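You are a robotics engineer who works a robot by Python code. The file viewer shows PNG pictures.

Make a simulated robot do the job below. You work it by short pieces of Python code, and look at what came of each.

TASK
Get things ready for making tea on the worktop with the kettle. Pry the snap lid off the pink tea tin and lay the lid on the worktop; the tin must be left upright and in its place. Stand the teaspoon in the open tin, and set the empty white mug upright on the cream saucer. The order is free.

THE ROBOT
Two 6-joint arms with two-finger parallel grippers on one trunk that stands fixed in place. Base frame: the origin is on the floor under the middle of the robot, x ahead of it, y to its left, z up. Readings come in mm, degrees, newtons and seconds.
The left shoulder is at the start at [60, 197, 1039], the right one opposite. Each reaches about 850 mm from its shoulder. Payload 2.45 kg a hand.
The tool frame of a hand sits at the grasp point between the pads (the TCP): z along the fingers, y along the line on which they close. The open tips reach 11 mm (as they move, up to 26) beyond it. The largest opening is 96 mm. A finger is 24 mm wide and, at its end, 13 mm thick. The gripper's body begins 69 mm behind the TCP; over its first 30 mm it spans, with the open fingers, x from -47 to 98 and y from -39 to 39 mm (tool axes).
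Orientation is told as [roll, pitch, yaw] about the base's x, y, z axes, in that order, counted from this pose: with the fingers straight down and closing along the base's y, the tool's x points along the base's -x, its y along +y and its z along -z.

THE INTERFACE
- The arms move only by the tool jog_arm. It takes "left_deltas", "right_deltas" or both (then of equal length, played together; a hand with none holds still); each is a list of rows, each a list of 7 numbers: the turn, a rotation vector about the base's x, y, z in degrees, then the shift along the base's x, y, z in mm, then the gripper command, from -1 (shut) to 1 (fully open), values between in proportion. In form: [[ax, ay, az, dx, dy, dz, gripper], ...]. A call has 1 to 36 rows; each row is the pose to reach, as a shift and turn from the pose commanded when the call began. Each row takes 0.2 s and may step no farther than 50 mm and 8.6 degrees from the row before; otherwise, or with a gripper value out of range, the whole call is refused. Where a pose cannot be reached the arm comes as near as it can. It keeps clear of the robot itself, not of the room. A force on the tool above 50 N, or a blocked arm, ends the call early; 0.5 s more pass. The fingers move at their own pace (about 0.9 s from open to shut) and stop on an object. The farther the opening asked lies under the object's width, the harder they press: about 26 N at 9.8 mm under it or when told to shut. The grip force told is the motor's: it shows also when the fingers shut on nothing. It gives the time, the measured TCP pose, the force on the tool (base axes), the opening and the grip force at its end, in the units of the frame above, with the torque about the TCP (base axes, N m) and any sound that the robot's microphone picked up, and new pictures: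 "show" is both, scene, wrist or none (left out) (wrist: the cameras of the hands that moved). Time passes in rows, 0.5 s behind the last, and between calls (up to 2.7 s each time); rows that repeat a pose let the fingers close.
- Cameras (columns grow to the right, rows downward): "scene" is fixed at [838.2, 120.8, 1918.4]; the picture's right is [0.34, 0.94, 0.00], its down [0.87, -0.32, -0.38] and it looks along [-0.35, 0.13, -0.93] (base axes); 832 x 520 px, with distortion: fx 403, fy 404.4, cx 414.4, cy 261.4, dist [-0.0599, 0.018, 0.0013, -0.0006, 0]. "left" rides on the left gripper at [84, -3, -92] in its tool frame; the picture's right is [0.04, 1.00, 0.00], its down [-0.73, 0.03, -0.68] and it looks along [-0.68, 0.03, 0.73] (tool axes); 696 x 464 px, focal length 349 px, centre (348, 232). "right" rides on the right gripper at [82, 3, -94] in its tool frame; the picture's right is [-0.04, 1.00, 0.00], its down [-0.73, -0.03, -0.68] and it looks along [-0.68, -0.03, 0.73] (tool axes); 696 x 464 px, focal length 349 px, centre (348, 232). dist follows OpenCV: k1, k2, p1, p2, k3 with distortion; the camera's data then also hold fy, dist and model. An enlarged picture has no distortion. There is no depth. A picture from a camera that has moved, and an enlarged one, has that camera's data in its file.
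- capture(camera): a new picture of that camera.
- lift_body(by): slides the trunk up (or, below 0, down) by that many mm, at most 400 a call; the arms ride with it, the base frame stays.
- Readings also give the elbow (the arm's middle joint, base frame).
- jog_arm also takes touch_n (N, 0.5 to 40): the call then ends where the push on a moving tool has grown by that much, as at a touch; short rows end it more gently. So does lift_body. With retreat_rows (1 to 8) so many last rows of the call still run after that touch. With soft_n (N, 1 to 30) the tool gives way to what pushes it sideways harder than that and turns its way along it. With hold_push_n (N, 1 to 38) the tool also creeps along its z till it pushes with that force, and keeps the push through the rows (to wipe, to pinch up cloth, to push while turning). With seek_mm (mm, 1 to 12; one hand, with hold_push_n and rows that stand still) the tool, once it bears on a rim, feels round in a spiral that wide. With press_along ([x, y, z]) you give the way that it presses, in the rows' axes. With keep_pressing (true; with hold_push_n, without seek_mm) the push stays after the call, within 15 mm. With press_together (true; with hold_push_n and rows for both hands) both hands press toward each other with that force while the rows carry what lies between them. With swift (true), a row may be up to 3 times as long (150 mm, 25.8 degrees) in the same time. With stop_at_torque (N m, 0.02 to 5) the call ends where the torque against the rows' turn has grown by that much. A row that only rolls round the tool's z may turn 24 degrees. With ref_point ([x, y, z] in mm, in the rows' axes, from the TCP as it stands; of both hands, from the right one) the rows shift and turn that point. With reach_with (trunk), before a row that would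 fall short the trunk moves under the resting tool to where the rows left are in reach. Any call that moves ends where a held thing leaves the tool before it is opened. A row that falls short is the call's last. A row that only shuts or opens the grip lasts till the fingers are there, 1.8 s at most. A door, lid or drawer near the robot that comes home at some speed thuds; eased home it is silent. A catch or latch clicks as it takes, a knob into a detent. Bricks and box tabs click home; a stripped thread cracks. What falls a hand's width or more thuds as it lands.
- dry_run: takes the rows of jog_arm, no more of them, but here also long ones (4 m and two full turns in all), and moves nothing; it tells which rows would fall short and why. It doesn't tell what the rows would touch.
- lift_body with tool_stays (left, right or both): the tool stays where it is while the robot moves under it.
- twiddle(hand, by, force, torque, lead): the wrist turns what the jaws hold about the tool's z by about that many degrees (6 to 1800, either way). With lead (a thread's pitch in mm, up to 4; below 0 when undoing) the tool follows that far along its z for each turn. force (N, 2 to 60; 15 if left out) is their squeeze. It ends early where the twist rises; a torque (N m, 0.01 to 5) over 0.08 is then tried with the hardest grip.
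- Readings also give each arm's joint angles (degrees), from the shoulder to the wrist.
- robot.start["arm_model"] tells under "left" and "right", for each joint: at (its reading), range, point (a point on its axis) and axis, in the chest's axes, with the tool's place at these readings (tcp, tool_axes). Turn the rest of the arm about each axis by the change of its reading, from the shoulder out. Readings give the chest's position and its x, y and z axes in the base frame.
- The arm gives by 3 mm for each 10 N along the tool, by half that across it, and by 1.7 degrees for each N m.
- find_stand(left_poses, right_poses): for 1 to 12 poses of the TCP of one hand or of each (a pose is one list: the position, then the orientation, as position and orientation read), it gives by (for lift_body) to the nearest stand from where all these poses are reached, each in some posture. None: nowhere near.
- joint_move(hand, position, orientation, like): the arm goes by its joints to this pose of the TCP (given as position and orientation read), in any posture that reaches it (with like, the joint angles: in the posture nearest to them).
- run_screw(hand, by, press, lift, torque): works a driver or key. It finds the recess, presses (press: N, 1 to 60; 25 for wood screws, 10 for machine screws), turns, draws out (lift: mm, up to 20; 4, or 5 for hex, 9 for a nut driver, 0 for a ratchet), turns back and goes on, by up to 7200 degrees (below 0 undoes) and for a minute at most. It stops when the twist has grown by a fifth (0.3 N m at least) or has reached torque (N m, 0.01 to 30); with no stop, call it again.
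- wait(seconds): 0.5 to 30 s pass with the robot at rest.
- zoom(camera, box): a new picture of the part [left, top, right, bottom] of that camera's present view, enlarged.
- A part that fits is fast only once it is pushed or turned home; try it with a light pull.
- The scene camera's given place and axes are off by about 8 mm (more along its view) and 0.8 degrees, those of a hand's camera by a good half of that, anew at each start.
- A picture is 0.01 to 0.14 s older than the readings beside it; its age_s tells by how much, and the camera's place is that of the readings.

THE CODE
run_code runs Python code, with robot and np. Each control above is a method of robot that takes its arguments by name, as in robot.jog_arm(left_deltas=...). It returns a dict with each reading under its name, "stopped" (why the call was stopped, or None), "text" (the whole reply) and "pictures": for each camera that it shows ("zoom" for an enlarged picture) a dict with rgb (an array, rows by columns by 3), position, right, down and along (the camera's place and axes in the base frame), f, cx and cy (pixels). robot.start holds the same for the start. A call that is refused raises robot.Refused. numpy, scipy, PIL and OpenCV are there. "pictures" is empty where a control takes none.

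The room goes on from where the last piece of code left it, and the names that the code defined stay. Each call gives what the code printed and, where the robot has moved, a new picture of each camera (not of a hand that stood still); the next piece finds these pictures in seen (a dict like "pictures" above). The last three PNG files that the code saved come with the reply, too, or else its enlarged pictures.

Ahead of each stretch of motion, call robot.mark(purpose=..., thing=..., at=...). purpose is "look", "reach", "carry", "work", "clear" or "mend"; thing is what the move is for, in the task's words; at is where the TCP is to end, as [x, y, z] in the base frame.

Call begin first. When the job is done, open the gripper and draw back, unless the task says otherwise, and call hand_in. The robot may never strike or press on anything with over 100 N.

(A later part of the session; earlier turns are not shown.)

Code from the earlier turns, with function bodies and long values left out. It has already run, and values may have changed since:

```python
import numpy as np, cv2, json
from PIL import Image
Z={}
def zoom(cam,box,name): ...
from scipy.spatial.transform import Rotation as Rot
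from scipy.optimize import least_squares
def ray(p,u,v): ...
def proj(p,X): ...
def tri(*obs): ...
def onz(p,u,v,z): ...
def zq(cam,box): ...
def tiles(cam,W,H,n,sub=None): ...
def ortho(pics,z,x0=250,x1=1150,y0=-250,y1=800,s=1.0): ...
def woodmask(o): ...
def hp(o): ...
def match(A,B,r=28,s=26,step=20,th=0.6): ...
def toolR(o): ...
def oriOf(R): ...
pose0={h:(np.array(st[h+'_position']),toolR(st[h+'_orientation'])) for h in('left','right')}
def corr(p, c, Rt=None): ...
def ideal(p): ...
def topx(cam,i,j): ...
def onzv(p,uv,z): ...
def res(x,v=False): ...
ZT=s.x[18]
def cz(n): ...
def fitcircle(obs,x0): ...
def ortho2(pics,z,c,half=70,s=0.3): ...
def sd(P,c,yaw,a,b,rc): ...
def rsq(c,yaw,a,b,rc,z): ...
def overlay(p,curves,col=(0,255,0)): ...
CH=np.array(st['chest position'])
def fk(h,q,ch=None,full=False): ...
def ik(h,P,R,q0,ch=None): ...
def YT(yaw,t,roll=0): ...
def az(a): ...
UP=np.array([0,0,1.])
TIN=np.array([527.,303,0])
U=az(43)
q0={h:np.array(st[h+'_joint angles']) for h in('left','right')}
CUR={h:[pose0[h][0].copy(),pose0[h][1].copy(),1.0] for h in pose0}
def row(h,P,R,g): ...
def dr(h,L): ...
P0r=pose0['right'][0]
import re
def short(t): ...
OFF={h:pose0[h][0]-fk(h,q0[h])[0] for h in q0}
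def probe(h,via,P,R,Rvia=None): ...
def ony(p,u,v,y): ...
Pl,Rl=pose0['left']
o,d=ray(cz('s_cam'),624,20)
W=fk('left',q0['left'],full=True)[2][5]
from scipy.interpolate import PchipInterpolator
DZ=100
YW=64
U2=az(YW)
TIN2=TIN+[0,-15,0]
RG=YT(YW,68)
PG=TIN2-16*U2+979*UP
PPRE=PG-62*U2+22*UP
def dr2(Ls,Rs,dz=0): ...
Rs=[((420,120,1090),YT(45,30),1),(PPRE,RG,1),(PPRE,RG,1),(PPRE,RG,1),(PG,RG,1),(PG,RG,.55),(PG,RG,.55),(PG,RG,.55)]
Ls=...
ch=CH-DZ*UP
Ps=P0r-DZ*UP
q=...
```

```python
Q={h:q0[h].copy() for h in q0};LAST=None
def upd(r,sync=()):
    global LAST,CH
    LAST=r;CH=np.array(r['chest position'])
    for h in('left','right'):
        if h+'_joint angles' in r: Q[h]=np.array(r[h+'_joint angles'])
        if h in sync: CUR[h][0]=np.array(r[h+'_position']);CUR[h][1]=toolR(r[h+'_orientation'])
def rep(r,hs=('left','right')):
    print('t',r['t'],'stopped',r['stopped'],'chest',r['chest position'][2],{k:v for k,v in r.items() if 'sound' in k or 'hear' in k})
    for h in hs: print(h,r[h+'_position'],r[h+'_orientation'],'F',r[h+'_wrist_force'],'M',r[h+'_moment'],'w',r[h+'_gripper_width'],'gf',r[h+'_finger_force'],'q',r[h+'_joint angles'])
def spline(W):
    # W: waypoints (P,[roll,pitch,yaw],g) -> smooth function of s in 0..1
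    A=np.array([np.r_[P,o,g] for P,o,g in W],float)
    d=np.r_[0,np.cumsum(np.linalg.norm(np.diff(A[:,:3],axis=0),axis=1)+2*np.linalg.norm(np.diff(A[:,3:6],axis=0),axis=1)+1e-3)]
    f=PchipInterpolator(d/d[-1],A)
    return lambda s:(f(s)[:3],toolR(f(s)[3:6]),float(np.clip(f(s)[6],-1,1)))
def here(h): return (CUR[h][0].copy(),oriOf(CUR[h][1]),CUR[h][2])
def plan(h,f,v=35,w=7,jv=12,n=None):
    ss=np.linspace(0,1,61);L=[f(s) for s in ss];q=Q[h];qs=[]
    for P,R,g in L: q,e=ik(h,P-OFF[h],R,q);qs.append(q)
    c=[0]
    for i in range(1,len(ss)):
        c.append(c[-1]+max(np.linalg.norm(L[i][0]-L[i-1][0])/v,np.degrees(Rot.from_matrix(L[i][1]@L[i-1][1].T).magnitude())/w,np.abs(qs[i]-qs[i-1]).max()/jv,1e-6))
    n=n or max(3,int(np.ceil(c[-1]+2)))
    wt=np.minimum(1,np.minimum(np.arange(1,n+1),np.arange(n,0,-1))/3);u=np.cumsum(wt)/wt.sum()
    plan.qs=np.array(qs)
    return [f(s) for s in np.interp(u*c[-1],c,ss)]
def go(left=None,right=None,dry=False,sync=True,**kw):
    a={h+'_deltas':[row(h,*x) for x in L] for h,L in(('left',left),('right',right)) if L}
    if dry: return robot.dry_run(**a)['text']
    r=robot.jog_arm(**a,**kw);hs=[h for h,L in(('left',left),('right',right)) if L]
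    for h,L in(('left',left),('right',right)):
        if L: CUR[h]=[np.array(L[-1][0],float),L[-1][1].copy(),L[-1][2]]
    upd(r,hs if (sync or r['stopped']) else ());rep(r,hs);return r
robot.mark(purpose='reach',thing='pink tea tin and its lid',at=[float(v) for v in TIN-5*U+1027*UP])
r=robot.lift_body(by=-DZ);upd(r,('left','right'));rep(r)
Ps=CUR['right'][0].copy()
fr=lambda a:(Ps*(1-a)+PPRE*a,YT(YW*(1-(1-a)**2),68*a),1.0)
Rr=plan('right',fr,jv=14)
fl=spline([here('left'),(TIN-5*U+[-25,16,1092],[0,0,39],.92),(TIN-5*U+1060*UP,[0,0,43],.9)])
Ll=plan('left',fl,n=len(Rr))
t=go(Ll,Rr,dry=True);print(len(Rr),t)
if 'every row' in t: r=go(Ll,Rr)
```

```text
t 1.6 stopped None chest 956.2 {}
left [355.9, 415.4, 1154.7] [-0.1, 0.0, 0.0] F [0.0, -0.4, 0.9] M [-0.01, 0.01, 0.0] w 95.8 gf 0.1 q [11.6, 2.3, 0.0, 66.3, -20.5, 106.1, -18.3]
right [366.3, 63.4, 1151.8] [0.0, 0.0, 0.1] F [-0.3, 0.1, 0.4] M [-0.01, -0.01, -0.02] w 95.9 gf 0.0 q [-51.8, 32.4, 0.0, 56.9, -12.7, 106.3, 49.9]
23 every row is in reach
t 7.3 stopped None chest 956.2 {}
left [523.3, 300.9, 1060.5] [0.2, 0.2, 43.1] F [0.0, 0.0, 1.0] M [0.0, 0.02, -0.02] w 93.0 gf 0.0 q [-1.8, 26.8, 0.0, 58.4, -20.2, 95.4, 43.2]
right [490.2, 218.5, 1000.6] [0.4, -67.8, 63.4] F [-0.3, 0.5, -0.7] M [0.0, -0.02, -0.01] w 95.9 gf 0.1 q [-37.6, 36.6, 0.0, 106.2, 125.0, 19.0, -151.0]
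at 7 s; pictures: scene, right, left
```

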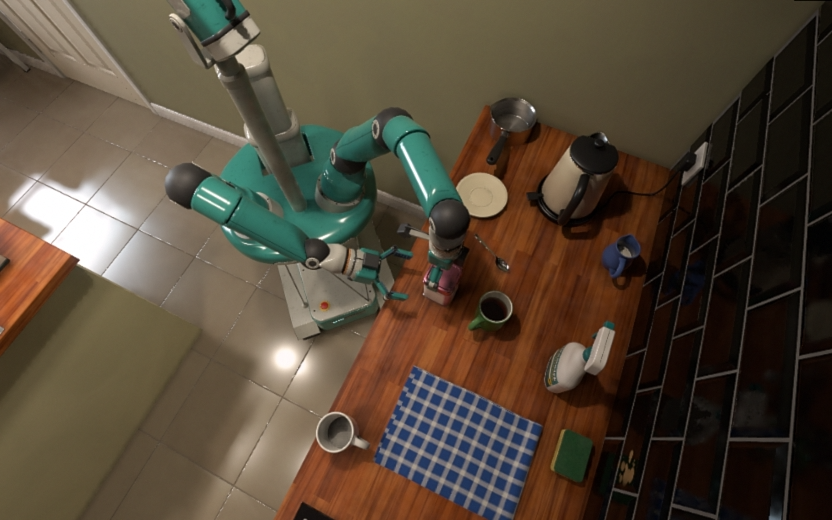

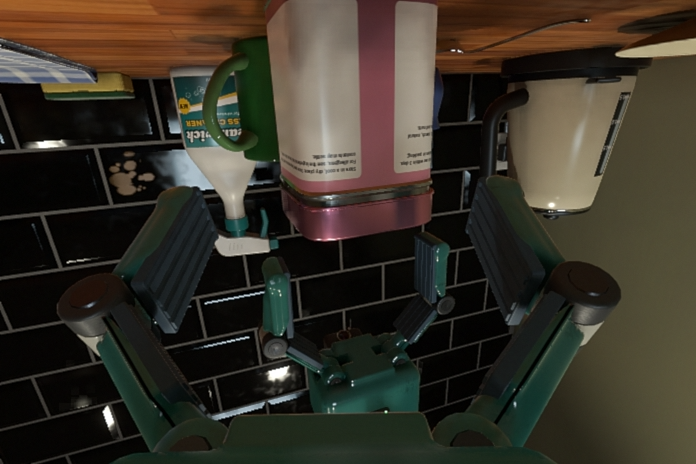

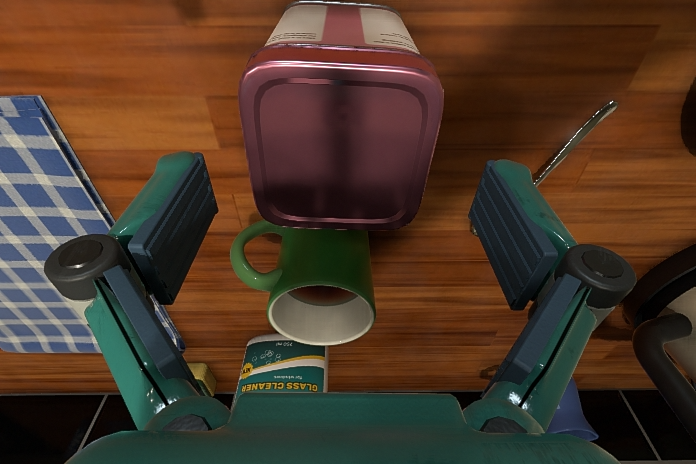

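```python
def zm(cam,box,name,g=0.7,curves=()):
    p=zq(cam,box);Z[name]=p
    im=overlay(cz(name),curves) if len(curves) else p['rgb']
    Image.fromarray(im).point(lambda v:int(255*(v/255)**g)).save(name+'.png');return p
cv=[rsq(TIN[:2],43,38,38,14,z) for z in(1023,1006)]
zm('right',[250,150,460,290],'r_a',curves=cv)
zm('left',[200,20,500,240],'l_a',curves=cv)
zm('scene',[450,95,545,225],'s_pan2')
```

```text
at 7 s; pictures: r_a.png, l_a.png, s_pan2.png
```

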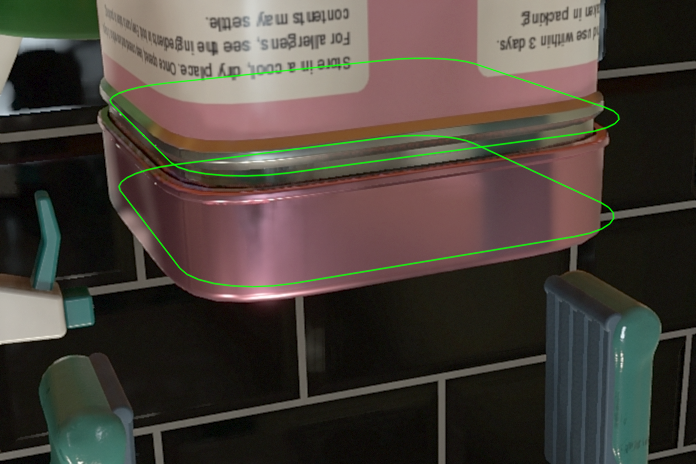

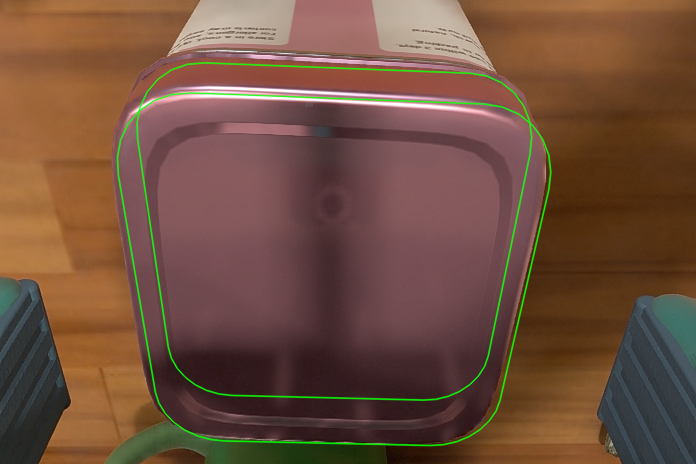

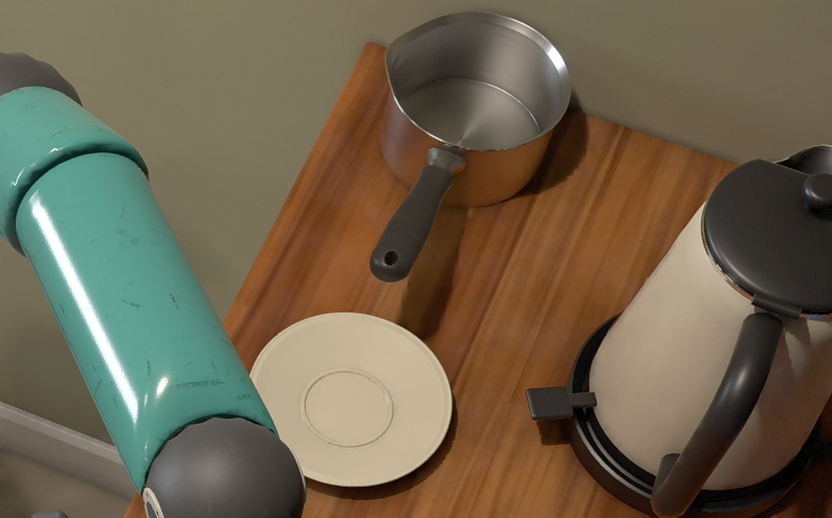

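```python
Pl,Rl=CUR['left'][:2]
for sy in(1,-1):
    print(sy,proj(cz('r_a'),[Pl+Rl@[sx*11.9,sy*46.7,12.2] for sx in(1,-1)]).ravel())
obs=[('r_a',0,[(400,172),(550,150),(260,194),(150,172),(120,142)]),('r_a',1,[(400,276),(550,250),(270,300),(160,262),(130,228)]),
('l_a',1,[(112,150),(128,280),(145,380),(300,440),(440,443),(505,370),(530,260),(548,170)]),('l_a',0,[(300,51),(420,55),(200,49)])]
def r(x):
    return [sd(onz(cz(n),u,v,x[5+k]),x[:2],x[2],x[3]+(0.9 if k==0 else 0),x[3]+(0.9 if k==0 else 0),x[4]) for n,k,L in obs for u,v in L]
s3=least_squares(r,[527,303,43,38,14,1008,1024]);print(s3.x,s3.fun)
print('handle shadow',onz(cz('s_pan2'),420,338,ZT),'switch shadow',onz(cz('s_pan2'),543,444,ZT),'switch',onz(cz('s_pan2'),530,418,949))
for z in(970,985,1000,1015):print(onz(cz('s_pan2'),386,280,z))
a=zq('left',[150,140,240,230]);b=zq('left',[450,145,540,235]);Z.update(lf3=a,lf4=b)
Image.fromarray(np.hstack([a['rgb'],b['rgb']])).point(lambda v:int(255*(v/255)**0.6)).save('f.png')
zm('right',[420,0,696,110],'r_spoon')
```

```text
1 [614.34 311.14 550.11 271.88]
-1 [135.35 401.27 109.16 347.79]
[ 526.77  300.93   42.22   38.28   13.87 1007.53 1024.1 ] [-0.48 -0.74  0.83  0.69  0.81 -0.28 -0.13  0.54  0.13  0.69 -1.1  -0.42 -0.56 -0.29 -0.29  0.64  0.24 -0.24  0.04  0.45 -0.52]
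handle shadow [264.07 594.69 908.44] switch shadow [380.06 640.09 908.44] switch [375.94 620.26 949.  ]
[244.76 563.96 970.  ]
[254.12 556.97 985.  ]
[ 263.48  549.98 1000.  ]
[ 272.84  542.99 1015.  ]
at 7 s; pictures: f.png, r_spoon.png
```

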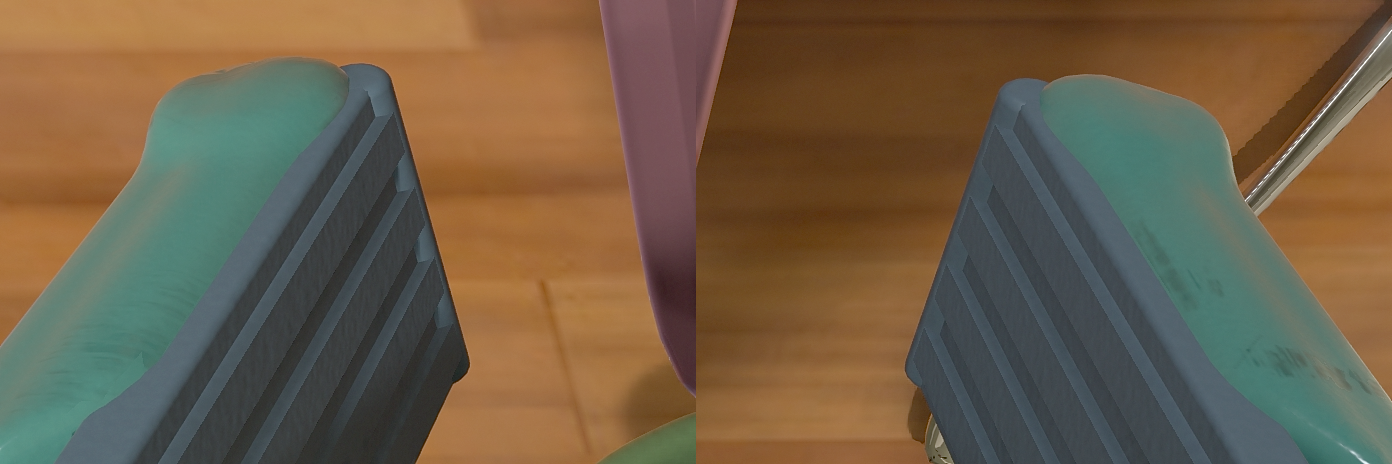

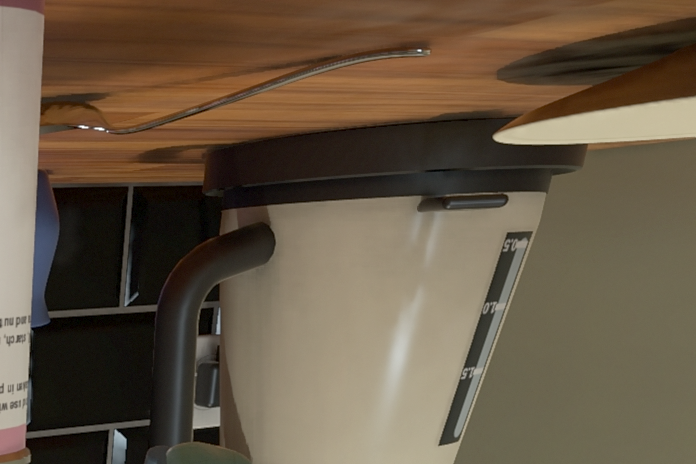

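```python
def tipm(name,h,pts,P=None,R=None):
    P=np.array(LAST[h+'_position']) if P is None else P;R=toolR(LAST[h+'_orientation']) if R is None else R
    out=[]
    for sx,u,v in pts:
        o,d=ray(cz(name),u,v);o=R.T@(o-P);d=R.T@d
        out.append(o+d*(sx*11.9-o[0])/d[0])
    return np.array(out).ravel()
print(tipm('lf1','left',[(1,411,88),(-1,494,382)],*pose0['left']),tipm('lf2','left',[(1,284,99),(-1,183,384)],*pose0['left']))
print(tipm('lf3','left',[(1,390,76),(-1,469,365)]),tipm('lf4','left',[(1,305,86),(-1,209,370)]))
SE=np.array([407.4,453.9,0]);SD=az(13.7);SN=az(103.7)
for u,v in[(430,52),(380,57),(340,64),(300,75),(250,92),(200,108),(150,125),(115,131),(80,127)]:
    o,d=ray(cz('r_spoon'),u,v);X=o+d*((SE-o)@SN)/(d@SN);print(round((X-SE)@SD,1),X)
```

```text
[ 11.9  -48.06  10.33 -11.9  -48.25  10.34] [ 11.9   48.27  10.97 -11.9   48.33  10.66]
[ 11.9  -47.57  13.23 -11.9  -47.52  13.04] [ 11.9   48.06  14.13 -11.9   47.84  13.16]
1.2 [408.59 454.19 913.33]
13.6 [420.63 457.13 912.73]
24.0 [430.67 459.57 913.03]
34.7 [441.08 462.11 914.44]
48.8 [454.79 465.45 917.25]
64.0 [469.54 469.05 919.96]
80.3 [485.39 472.91 923.2 ]
92.6 [497.38 475.83 923.73]
105.8 [510.22 478.96 921.03]
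at 7 s; pictures: none, as the robot has not moved
```

```python
TIN=np.array([526.8,301.6,0]);YT0=42.6;U=az(YT0);V=az(YT0+90)
PL=TIN-5*U+1027.3*UP
robot.mark(purpose='reach',thing='snap lid of the pink tea tin',at=[float(v) for v in PL])
L=plan('left',spline([here('left'),(PL,[0,0,YT0],0.8)]),n=5)
L+=[(PL,YT(YT0,0),-1.0)]
r=go(L)
print(r['text'])
zm('right',[250,130,490,290],'r_b')
```

```text
t 9.6 stopped None chest 956.2 {}
left [523.5, 297.5, 1028.1] [0.1, -0.2, 42.7] F [-1.1, -0.8, 0.6] M [0.05, 0.09, 0.04] w 81.5 gf 26.2 q [-1.0, 25.3, 0.0, 67.6, -20.3, 87.5, 44.6]
t: 9.6
left_position: [523.5, 297.5, 1028.1]
left_orientation: [0.1, -0.2, 42.7]
left_wrist_force: [-1.1, -0.8, 0.6]
left_moment: [0.05, 0.09, 0.04]
left_gripper_width: 81.5
left_finger_force: 26.2
left_joint angles: [-1.0, 25.3, 0.0, 67.6, -20.3, 87.5, 44.6]
left_elbow: [235.2, 293.2, 1228.5]
right_position: [490.2, 218.4, 1000.6]
right_orientation: [0.4, -67.8, 63.4]
right_wrist_force: [-0.3, -0.2, 0.2]
right_moment: [0.01, 0.04, 0.01]
right_gripper_width: 95.9
right_finger_force: 0.0
right_joint angles: [-37.6, 36.6, 0.0, 106.2, 125.0, 19.0, -151.0]
right_elbow: [242.0, -147.8, 1238.7]
left joints allow a turn about the tool's z of: [210.0, -120.0]
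trunk travel left (down, up): [-433.0, 157.0]
chest position: [-0.2, 0.5, 956.2]
chest axes: [[1.0, 0.0, -0.0005], [0.0, 1.0, 0.0], [0.0005, 0.0, 1.0]]
at 10 s; pictures: scene, left, r_b.png
```

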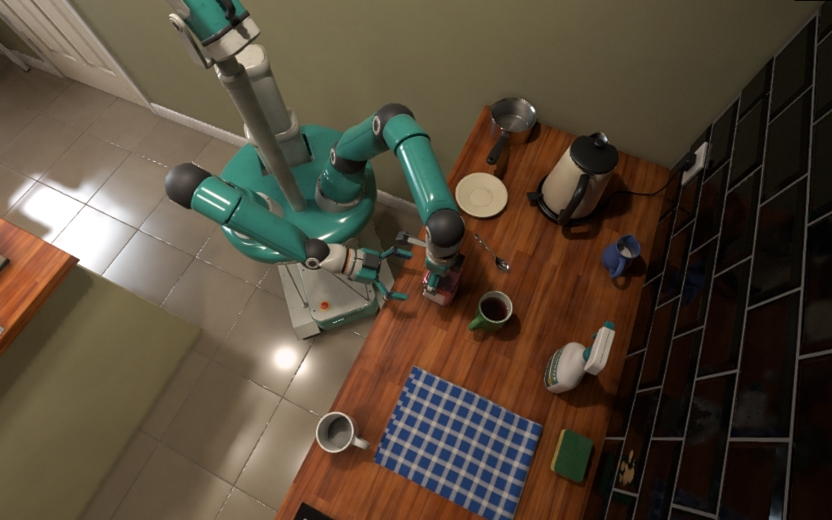

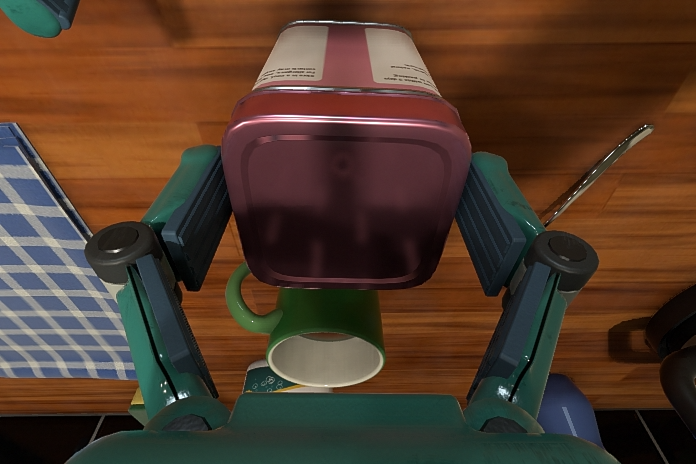

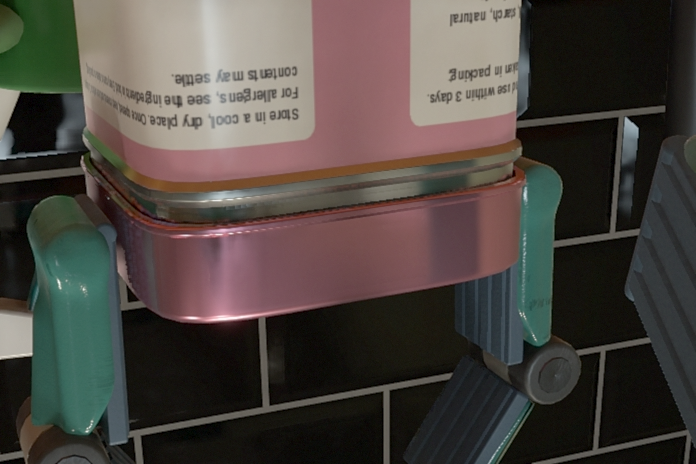

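```python
for sh in(12,14,16,18,20):
    T2=TIN+[0,-sh,0];P=T2-16*U2+979*UP
    print(sh,dr('right',[(P,RG,1)])[:130])
```

```text
12 every row is in reach
14 every row is in reach
16 every row is in reach
18 every row is in reach
20 every row is in reach
at 10 s; pictures: scene
```

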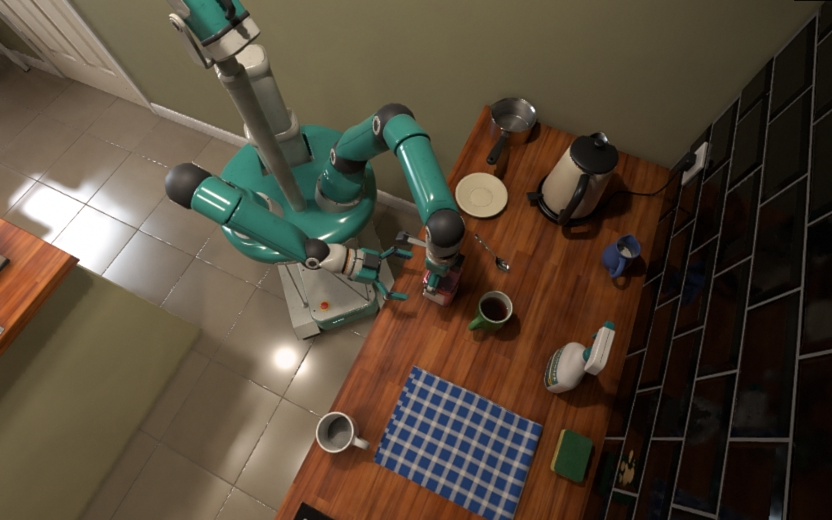

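```python
for sh in(0,6,9):
    T2=TIN+[0,-sh,0];P=T2-16*U2+979*UP
    print(sh,dr('right',[(P,RG,1)])[:130])
YW=63.5;U2=az(YW);V2=az(YW+90);RG=YT(YW,68)
TIN2=TIN+[0,-14,0];PG=TIN2-16*U2+979*UP
zL=CUR['left'][0][2]
def fl(s):
    y=YT0+(YW-YT0)*s
    return (TIN*(1-s)+TIN2*s-5*az(y)+(zL+1.5*np.sin(np.pi*s)**0.5 if 0<s<1 else zL)*UP,YT(y,0),-1.0)
Ll=plan('left',fl,n=7)
Rr=plan('right',spline([here('right'),(PG-30*U2+7*UP,[0,-68,YW],1),(PG,[0,-68,YW],1)]),n=8)
Rr=[tuple(CUR['right'])]*5+Rr;Ll=Ll+[Ll[-1]]*6
print(go(Ll,Rr,dry=True))
```

```text
0 right hand would fall short: row 1 (row 1: the arm would meet the robot's body; short by 7.0 mm and 0.0 degrees; no clear posture 
6 every row is in reach
9 every row is in reach
every row is in reach
at 10 s; pictures: scene
```

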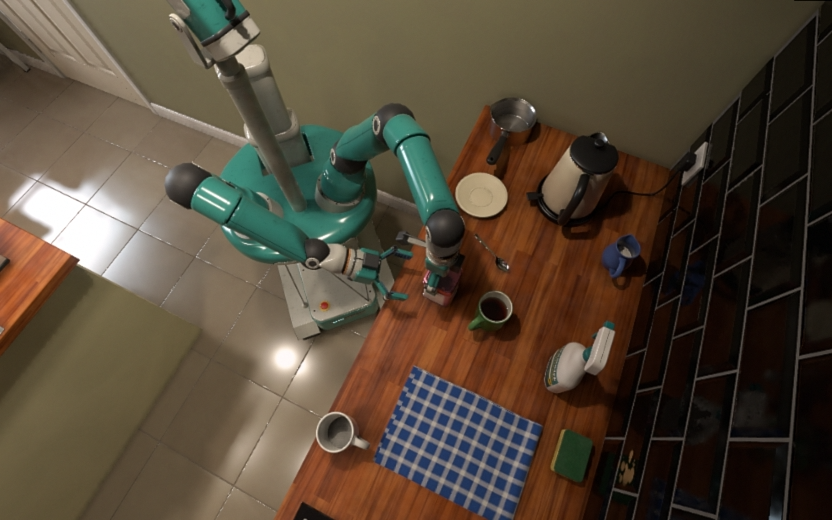

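```python
YW=63.0;U2=az(YW);V2=az(YW+90);RG=YT(YW,68)
TIN2=TIN+[0,-12,0];PG=TIN2-16*U2+979*UP
Ll=plan('left',fl,n=7)
Rr=plan('right',spline([here('right'),(PG-30*U2+7*UP,[0,-68,YW],1),(PG,[0,-68,YW],1)]),n=8)
Rr=[tuple(CUR['right'])]*5+Rr;Ll=Ll+[Ll[-1]]*6
t=go(Ll,Rr,dry=True);print(t)
if 'every row' in t:
    robot.mark(purpose='reach',thing='pink tea tin (faced to the right hand, which holds its body)',at=[float(v) for v in PG])
    r=go(Ll,Rr)
    off=(CUR['left'][0]-CUR['right'][0])@V2;print('lateral',off,CUR['right'][0]-PG)
    if not r['stopped'] and abs(off)<4 and np.linalg.norm(CUR['right'][0]-PG)<5:
        r=go(right=[(CUR['right'][0]+off*V2,CUR['right'][1],1.0),(CUR['right'][0]+off*V2,CUR['right'][1],-1.0)]);rep(r)
```

```text
every row is in reach
t 12.5 stopped None chest 956.2 {}
left [523.5, 286.0, 1027.2] [0.1, 0.1, 62.9] F [0.4, 0.9, -0.7] M [0.01, 0.0, -0.01] w 81.5 gf 25.5 q [-2.1, 25.6, 0.0, 67.7, -20.0, 87.7, 66.0]
right [520.9, 275.6, 982.2] [0.8, -68.2, 62.6] F [0.6, 0.3, -0.2] M [0.0, -0.02, -0.02] w 95.9 gf 0.0 q [-40.0, 47.5, 0.0, 93.0, 125.5, 16.7, -149.2]
lateral 2.4048842344015005 [1.36 0.26 3.2 ]
t 13.8 stopped None chest 956.2 {}
right [519.4, 276.2, 982.1] [-0.2, -68.2, 63.3] F [-0.5, -0.3, 0.9] M [0.03, -0.04, -0.03] w 73.6 gf 26.1 q [-40.2, 47.5, 0.0, 93.3, 127.4, 16.6, -151.2]
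t 13.8 stopped None chest 956.2 {}
left [523.6, 286.0, 1027.1] [0.1, -0.1, 63.0] F [-0.4, 0.9, -1.5] M [0.04, 0.0, -0.03] w 81.5 gf 25.3 q [-2.1, 25.6, 0.0, 67.7, -20.1, 87.7, 66.0]
right [519.4, 276.2, 982.1] [-0.2, -68.2, 63.3] F [-0.5, -0.3, 0.9] M [0.03, -0.04, -0.03] w 73.6 gf 26.1 q [-40.2, 47.5, 0.0, 93.3, 127.4, 16.6, -151.2]
at 14 s; pictures: scene, right, left
```

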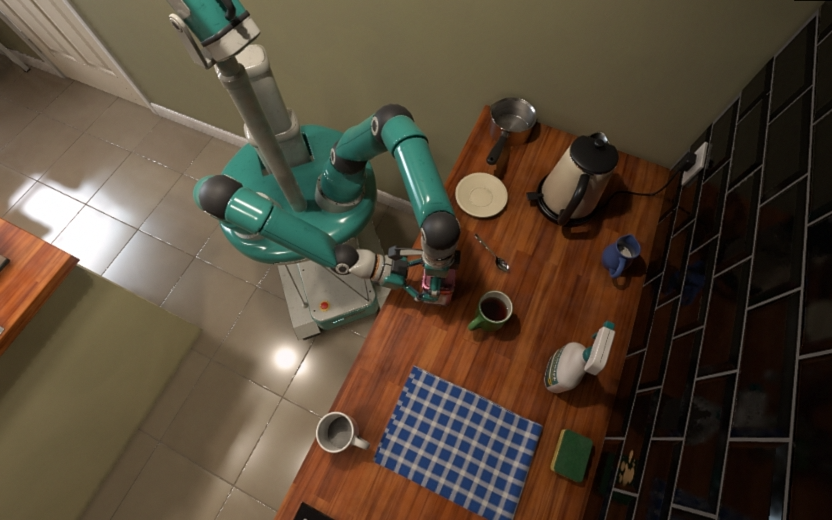

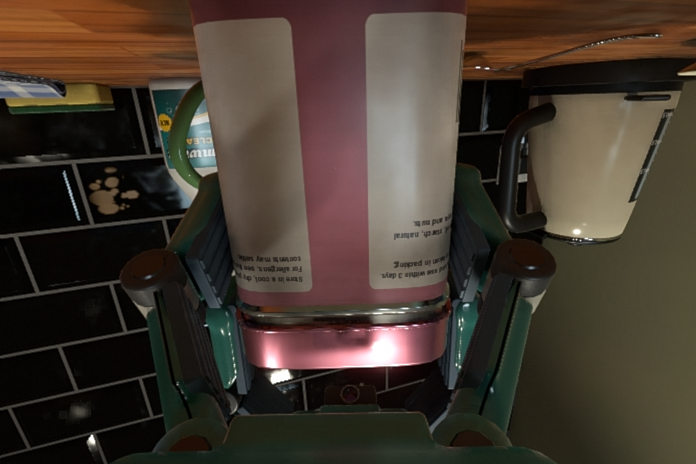

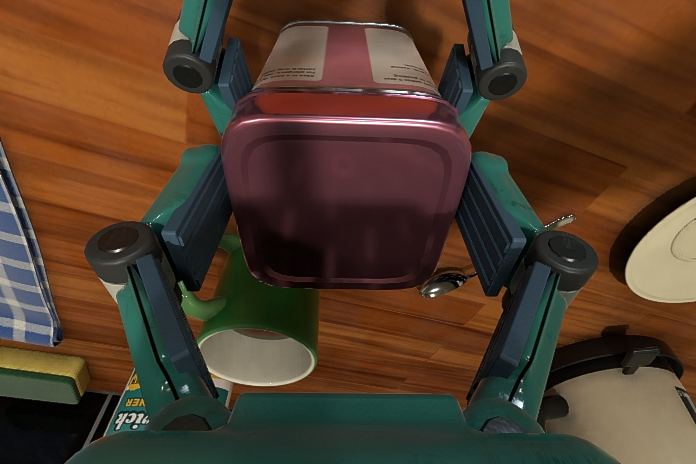

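```python
PL0,RL0=CUR['left'][0].copy(),CUR['left'][1].copy()
PIV=PL0+40*V2;PIV[2]=1016
def pry(a,l):
    Rr_=Rot.from_rotvec(-a*U2,degrees=True).as_matrix()
    return (PIV+Rr_@(PL0-PIV)+l*UP,Rr_@RL0,-1.0)
robot.mark(purpose='work',thing='snap lid of the pink tea tin (pry off)',at=[float(v) for v in pry(7,6)[0]])
r=go([pry(4*s,3*s) for s in np.linspace(1/6,1,6)],sync=False);rep(r,['right']);print([l for l in r['text'].split('\n') if not l.startswith(('left_','right_','chest','trunk'))])
zm('right',[200,270,490,420],'r_c')
```

```text
t 15.3 stopped None chest 956.1 {'heard': 'pop'}
left [521.9, 285.9, 1034.9] [-4.0, -0.1, 62.9] F [-1.6, 1.4, -1.1] M [-0.01, 0.0, -0.01] w 81.5 gf 25.8 q [-1.7, 22.6, 0.0, 70.9, -18.5, 83.6, 65.7]
t 15.3 stopped None chest 956.1 {'heard': 'pop'}
right [519.2, 276.2, 982.0] [0.3, -68.3, 63.0] F [0.7, -2.4, 0.2] M [0.13, 0.05, -0.02] w 73.6 gf 26.1 q [-40.2, 47.5, 0.0, 93.3, 127.3, 16.7, -150.9]
['t: 15.3', "left joints allow a turn about the tool's z of: [230.0, -100.0]", 'heard: pop']
at 15 s; pictures: scene, left, r_c.png
```

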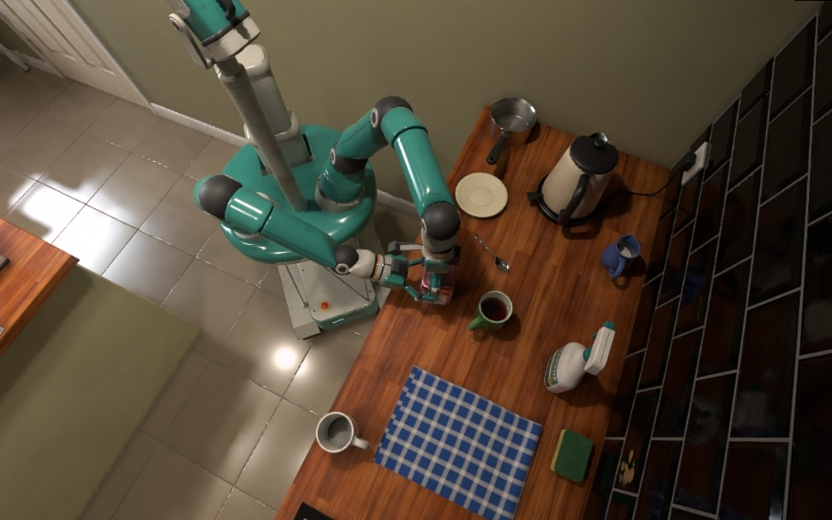

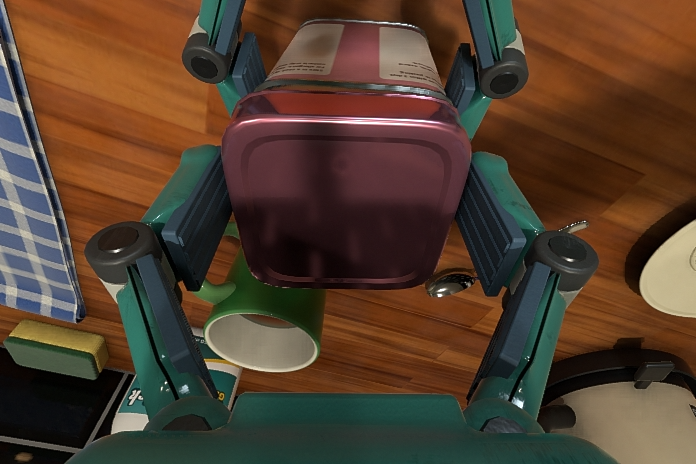

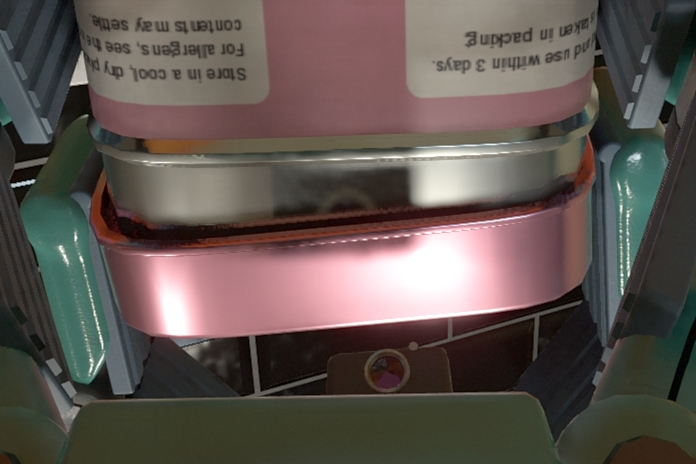

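```python
LID=np.array([396.,374,0]);PLAY=LID-5*az(45)
P1=PL0+38*UP
L1=plan('left',spline([here('left'),(PL0+18*UP,[-2.5,0,63],-1),(P1,[0,0,63],-1)]),n=5)
fl=spline([here('left'),(PL0+18*UP,[-2.5,0,63],-1),(PL0+32*UP,[0,0,63],-1),(PL0+[-40,27,52],[0,0,58],-1),(PLAY+[14,-9,1060],[0,0,47],-1),(PLAY+1010*UP,[0,0,45],-1),(PLAY+935*UP,[0,0,45],-1)])
Ll=plan('left',fl,n=24)
PR0=np.array(LAST['right_position']);CUR['right'][0]=PR0.copy();CUR['right'][1]=toolR(LAST['right_orientation'])
oR=oriOf(CUR['right'][1])
fr=spline([(PR0,oR,1),(PR0-35*U2+6*UP,oR,1),(PR0-70*U2+16*UP,oR,1),(np.array([385,-90,1030.]),[0,-60,60],1)])
Rr=plan('right',fr,n=16);print(plan.qs[::10])
Rr=[(PR0,CUR['right'][1],-1.0)]*4+[(PR0,CUR['right'][1],1.0)]*4+Rr
for a,b in zip(Ll,Rr): print(a[0],oriOf(a[1]),b[0],b[2])
print(go(Ll,Rr,dry=True))
```

```text
[[ -40.27   47.64    0.     92.81  126.35   16.5  -149.88]
 [ -37.72   36.73    0.    107.36  130.08   19.98 -155.93]
 [ -33.85   26.79    0.    118.61  125.94   22.19 -154.84]
 [ -28.87   16.75    0.    127.33  115.19   22.91 -147.53]
 [ -22.27    6.76    0.    133.35   97.07   24.   -133.47]
 [ -13.51   -2.46    0.    136.41   75.66   28.36 -117.13]
 [  -2.4    -9.59    0.    136.34   58.89   36.92 -106.82]]
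[ 523.13  286.19 1037.62] [-3.44  0.04 62.95] [519.2 276.2 982. ] -1.0
[ 523.5   286.   1046.18] [-2.35  0.   63.  ] [519.2 276.2 982. ] -1.0
[ 523.5   286.   1056.46] [-0.29  0.   63.  ] [519.2 276.2 982. ] -1.0
[ 518.14  289.66 1067.38] [ 0.    0.   62.35] [519.2 276.2 982. ] -1.0
[ 507.7   296.78 1073.34] [ 0.    0.   61.06] [519.2 276.2 982. ] 1.0
[ 496.5   304.35 1077.22] [ 0.    0.   59.67] [519.2 276.2 982. ] 1.0
[ 484.89  312.09 1079.17] [ 0.    0.   58.18] [519.2 276.2 982. ] 1.0
[ 473.21  319.65 1078.83] [ 0.    0.   56.61] [519.2 276.2 982. ] 1.0
[ 461.39  327.16 1077.68] [ 0.    0.   54.96] [514.97 267.89 983.25] 1.0
[ 449.61  334.55 1075.85] [ 0.    0.   53.28] [506.55 251.38 986.52] 1.0
[ 437.89  341.86 1073.35] [ 0.    0.   51.58] [493.93 227.29 994.01] 1.0
[ 426.3   349.06 1070.03] [ 0.    0.   49.89] [ 482.47  202.3  1000.12] 1.0
[ 415.03  356.07 1065.49] [ 0.    0.   48.24] [ 471.59  176.64 1004.65] 1.0
[ 405.01  362.4  1058.38] [ 0.    0.   46.79] [ 460.93  150.86 1008.94] 1.0
[ 399.15  366.16 1046.22] [ 0.    0.   45.96] [ 450.53  124.92 1012.93] 1.0
[ 395.37  368.59 1032.88] [ 0.    0.   45.41] [ 440.46   98.81 1016.61] 1.0
[ 393.01  370.11 1019.11] [ 0.    0.   45.08] [ 430.78   72.5  1019.92] 1.0
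[ 392.46  370.46 1005.15] [ 0.  0. 45.] [ 421.57   45.97 1022.83] 1.0
[392.46 370.46 991.12] [ 0.  0. 45.] [ 412.89   19.23 1025.31] 1.0
[392.46 370.46 977.09] [ 0.  0. 45.] [ 404.82   -7.75 1027.3 ] 1.0
[392.46 370.46 963.06] [ 0.  0. 45.] [ 397.43  -34.95 1028.78] 1.0
[392.46 370.46 949.04] [ 0.  0. 45.] [ 390.8   -62.38 1029.69] 1.0
[392.46 370.46 939.68] [ 0.  0. 45.] [ 386.84  -80.77 1029.96] 1.0
[392.46 370.46 935.  ] [ 0.  0. 45.] [ 385.  -90. 1030.] 1.0
every row is in reach
at 15 s; pictures: scene
```

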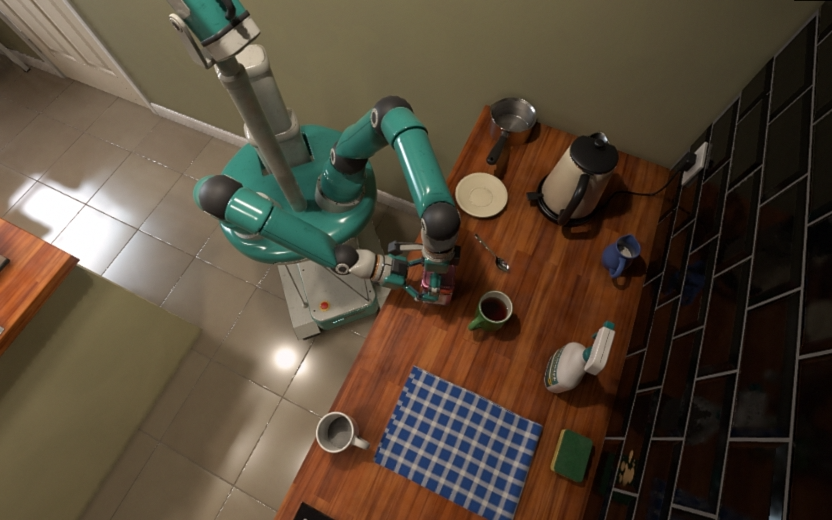

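```python
robot.mark(purpose='carry',thing='lid of the pink tea tin, to the worktop',at=[float(v) for v in PLAY+928*UP])
r=go(Ll,Rr)
if not r['stopped'] and r['left_gripper_width']>75:
    P,R,_=CUR['left']
    r=go([(P-d*UP,R,-1.0) for d in(2.5,4.5,6,7.2,8.4,9.6,10.8,12)],touch_n=3)
    zm('scene',[410,190,520,310],'s_b')
```

```text
t 21.1 stopped None chest 956.2 {}
left [392.3, 368.2, 936.2] [-0.2, -0.1, 44.8] F [-0.4, -0.2, 0.7] M [-0.01, 0.01, -0.02] w 81.5 gf 25.7 q [15.7, 5.7, 0.0, 108.0, -21.6, 62.2, 38.7]
right [384.6, -87.7, 1027.4] [-0.6, -59.8, 60.3] F [1.0, 0.4, 0.2] M [0.03, 0.02, 0.0] w 96.1 gf 0.1 q [-2.3, -9.6, 0.0, 137.1, 59.6, 36.3, -108.0]
t 22.8 stopped stopped in row 6 (left hand): the force on the tool changed by as much as was asked; the commanded pose now lies on the row's line, as far along as the tool got chest 956.2 {}
left [393.9, 369.8, 930.3] [-0.2, -0.2, 44.8] F [-0.2, -0.6, -0.5] M [0.03, 0.02, 0.03] w 81.5 gf 25.9 q [16.0, 6.2, 0.0, 108.5, -21.9, 61.2, 38.9]
at 23 s; pictures: scene, right, left, s_b.png
```

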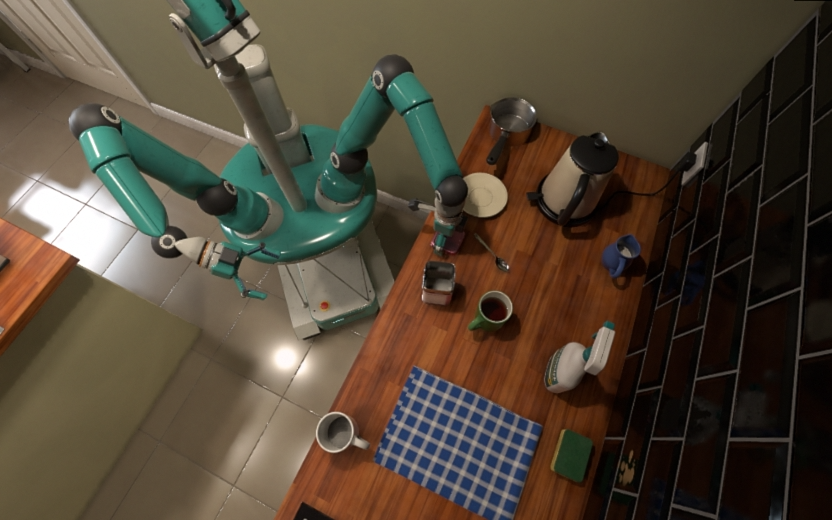

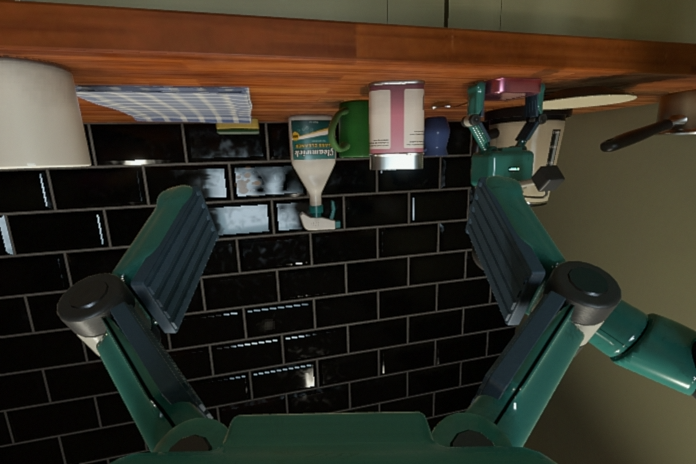

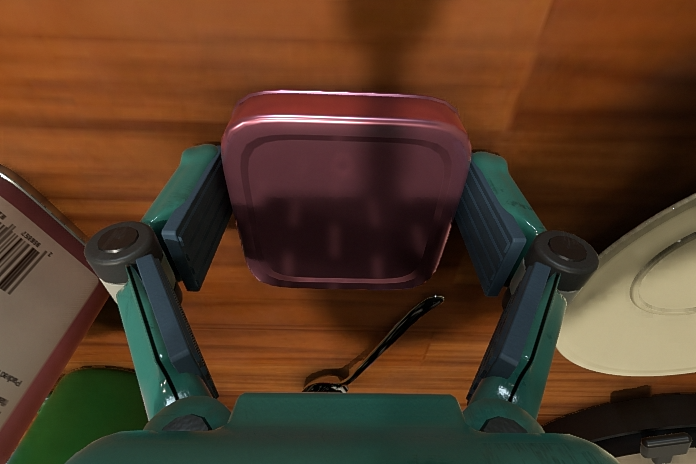

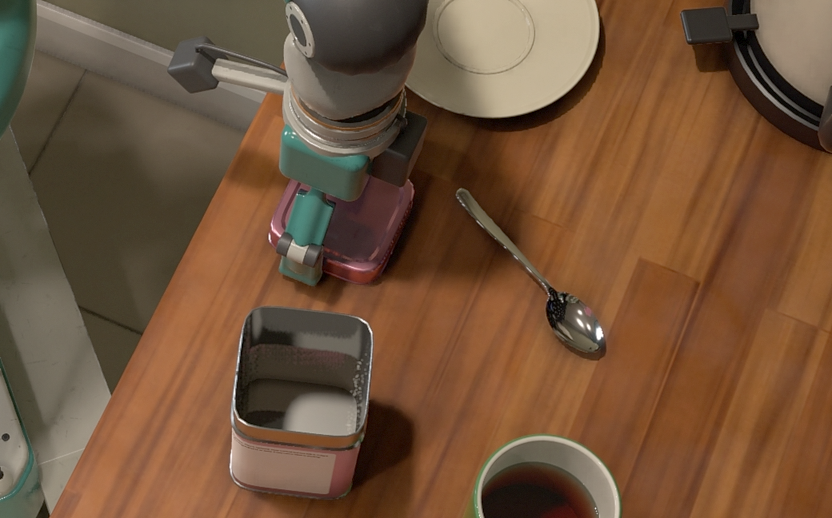

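```python
zm('right',[530,70,696,170],'r_pan');zm('right',[420,55,560,145],'r_lid');zm('left',[290,280,460,400],'l_sp2')
```

```text
at 23 s; pictures: r_pan.png, r_lid.png, l_sp2.png
```

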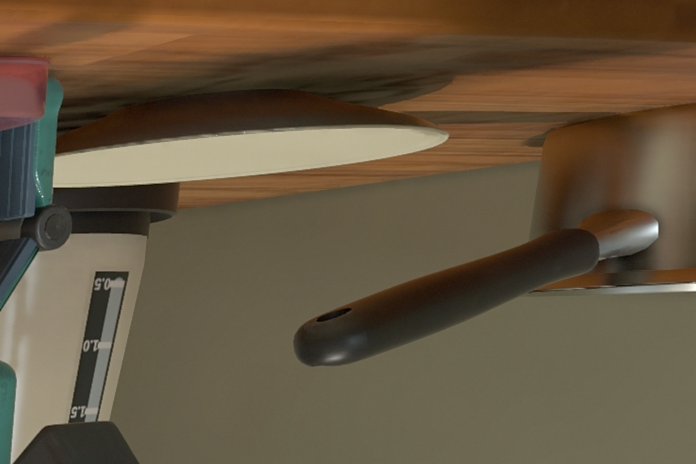

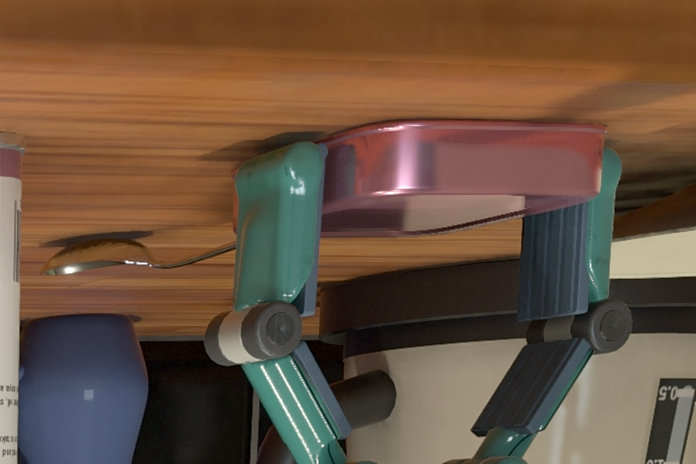

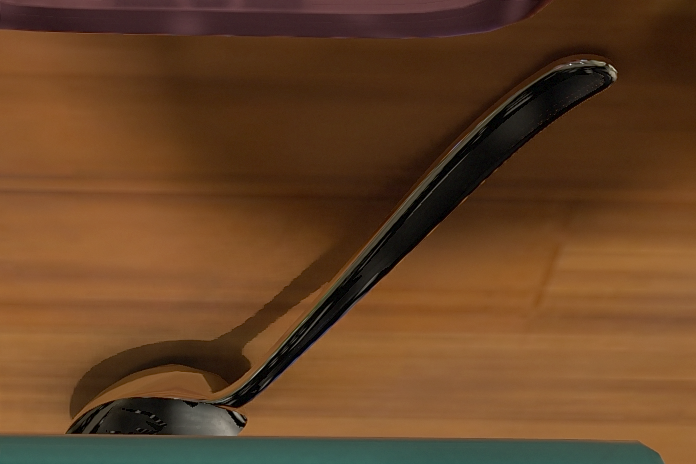

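```python
print('pan hole',tri((cz('r_pan'),335,332),(cz('s_pan2'),390,260)),'end',tri((cz('r_pan'),297,348),(cz('s_pan2'),386,276)))
print('spoon end',tri((cz('l_sp2'),606,65),(cz('s_b'),460,190)),tri((cz('l_sp2'),606,65),(cz('r_spoon'),430,52)))
print('spoon neck',tri((cz('l_sp2'),236,400),(cz('s_b'),550,291),(cz('r_lid'),165,266)))
print('spoon tip',tri((cz('s_b'),602,352),(cz('r_lid'),42,275)))
print('plank',tri((cz('l_sp2'),535,307),(cz('l_spoon'),388,120)))
for u,v in[(470,135),(505,160),(330,285),(355,303)]: print(onz(cz('l_sp2'),u,v,913.5 if u>400 else 920))
print('tin mouth',[onz(cz('s_b'),u,v,1022) for u,v in[(305,310),(297,431),(239,370),(371,380),(303,372)]])
print('finger tip',tri((cz('r_lid'),300,143),(cz('s_b'),282,273)))
for dz in(0,80,150):
  for yaw,t in((108,-45),(108,-55),(130,-55),(153,-55),(-27,-45),(-72,-55)):
    ch=CH+dz*UP;q=Q['left'];out=[]
    for a in np.linspace(0,1,8):
        q,e=ik('left',np.array([445,463,932.])*(1-a)+np.array([526,290,1140.])*a,YT(14+(yaw-14)*a,20+(t-20)*a),q,ch)
    q2,e2=ik('left',np.array([526,290,1040.]),YT(yaw,t),q,ch)
    print(dz,yaw,t,q,round(e),q2,round(e2))
```

```text
pan hole (array([249.51, 560.32, 998.19]), [1.6, 1.6]) end (array([ 263.16,  549.67, 1003.52]), [0.5, 0.5])
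spoon end (array([407.76, 453.79, 910.87]), [0.0, 0.0]) (array([407.88, 452.36, 912.84]), [1.1, 1.1])
spoon neck (array([494.88, 474.98, 922.94]), [1.3, 2.1, 2.3])
spoon tip (array([544.1 , 487.61, 922.21]), [1.0, 1.0])
plank (array([431.72, 478.2 , 924.1 ]), [6.0, 6.0])
[428.25 451.16 913.5 ]
[428.3  459.32 913.5 ]
[460.91 459.72 920.  ]
[461.66 466.33 920.  ]
tin mouth [array([ 493.91,  306.26, 1022.  ]), array([ 558.79,  276.04, 1022.  ]), array([ 514.75,  259.05, 1022.  ]), array([ 545.31,  324.89, 1022.  ]), array([ 528.03,  291.64, 1022.  ])]
finger tip (array([422.15, 324.58, 913.84]), [1.8, 1.8])
0 108 -45 [14.81 23.65  0.   51.26 25.82 97.2  95.87] 0 [19.1  21.48  0.   73.93 26.44 80.63 83.03] 0
0 108 -55 [19.19 22.44  0.   57.37 36.19 94.62 90.66] 0 [23.34 22.35  0.   76.5  36.71 81.72 76.03] 0
0 130 -55 [17.64  8.31  0.   80.05 34.91 68.85 99.83] 0 [22.59 10.47  0.   96.02 41.97 57.63 82.91] 0
0 153 -55 [ 10.79  -2.02   0.    96.21  24.99  42.69 121.4 ] 0 [ 16.86   1.13   0.   111.62  44.67  30.58  95.4 ] 0
0 -27 -45 [-11.79  55.18   0.    13.15 -62.47 142.62 -54.12] 62 [ -6.79  62.64   0.    13.15 -52.75 139.96 -45.35] 24
0 -72 -55 [-19.12  48.51   0.    34.98 -75.31 124.81 -80.68] 0 [-15.71  44.39   0.    61.83 -64.18 113.56 -57.62] 0
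80 108 -45 [18.26 21.27  0.   70.49 26.16 83.52 85.42] 0 [22.39 24.49  0.   84.26 28.09 70.22 73.77] 0
80 108 -55 [22.53 21.84  0.   73.55 36.48 84.02 78.76] 0 [26.49 26.4   0.   85.18 38.13 73.43 65.64] 0
80 130 -55 [21.62  9.61  0.   93.39 40.38 59.65 86.42] 0 [ 26.31  15.88   0.   104.06  49.22  50.62  68.09] 0
80 153 -55 [ 15.67   0.05   0.   109.    39.7   32.58 101.73] 0 [ 21.46   7.71   0.   119.85  70.04  25.78  64.17] 0
80 -27 -45 [ -7.73  61.04   0.    13.15 -54.38 140.68 -46.9 ] 30 [ -3.35  69.45   0.    13.15 -47.56 136.2  -39.94] 3
80 -72 -55 [-16.4   44.27   0.    58.27 -65.41 115.74 -60.96] 0 [-12.89  47.25   0.    71.8  -61.64 105.37 -46.77] 0
150 108 -45 [21.17 22.99  0.   80.96 27.37 73.93 77.21] 0 [25.14 29.5   0.   89.62 30.16 62.38 65.86] 0
150 108 -55 [25.33 24.54  0.   82.46 37.52 76.38 69.45] 0 [29.11 32.13  0.   89.25 39.81 67.28 57.16] 0
150 130 -55 [ 24.94  13.51   0.   101.5   46.33  53.04  73.78] 0 [ 29.38  22.88   0.   107.98  56.57  46.01  54.4 ] 0
150 153 -55 [ 19.76   4.83   0.   117.19  59.66  26.88  76.82] 0 [ 25.26  16.15   0.   123.99  93.75  26.76  34.91] 0
150 -27 -45 [ -4.58  66.84   0.    13.15 -49.28 137.76 -41.83] 10 [ -0.98  65.62   0.    34.54 -39.   122.13 -26.57] 0
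150 -72 -55 [-13.95  45.79   0.    68.75 -62.23 108.34 -50.47] 0 [-10.37  52.15   0.    76.28 -61.47  99.05 -39.36] 0
at 23 s; pictures: none, as the robot has not moved
```

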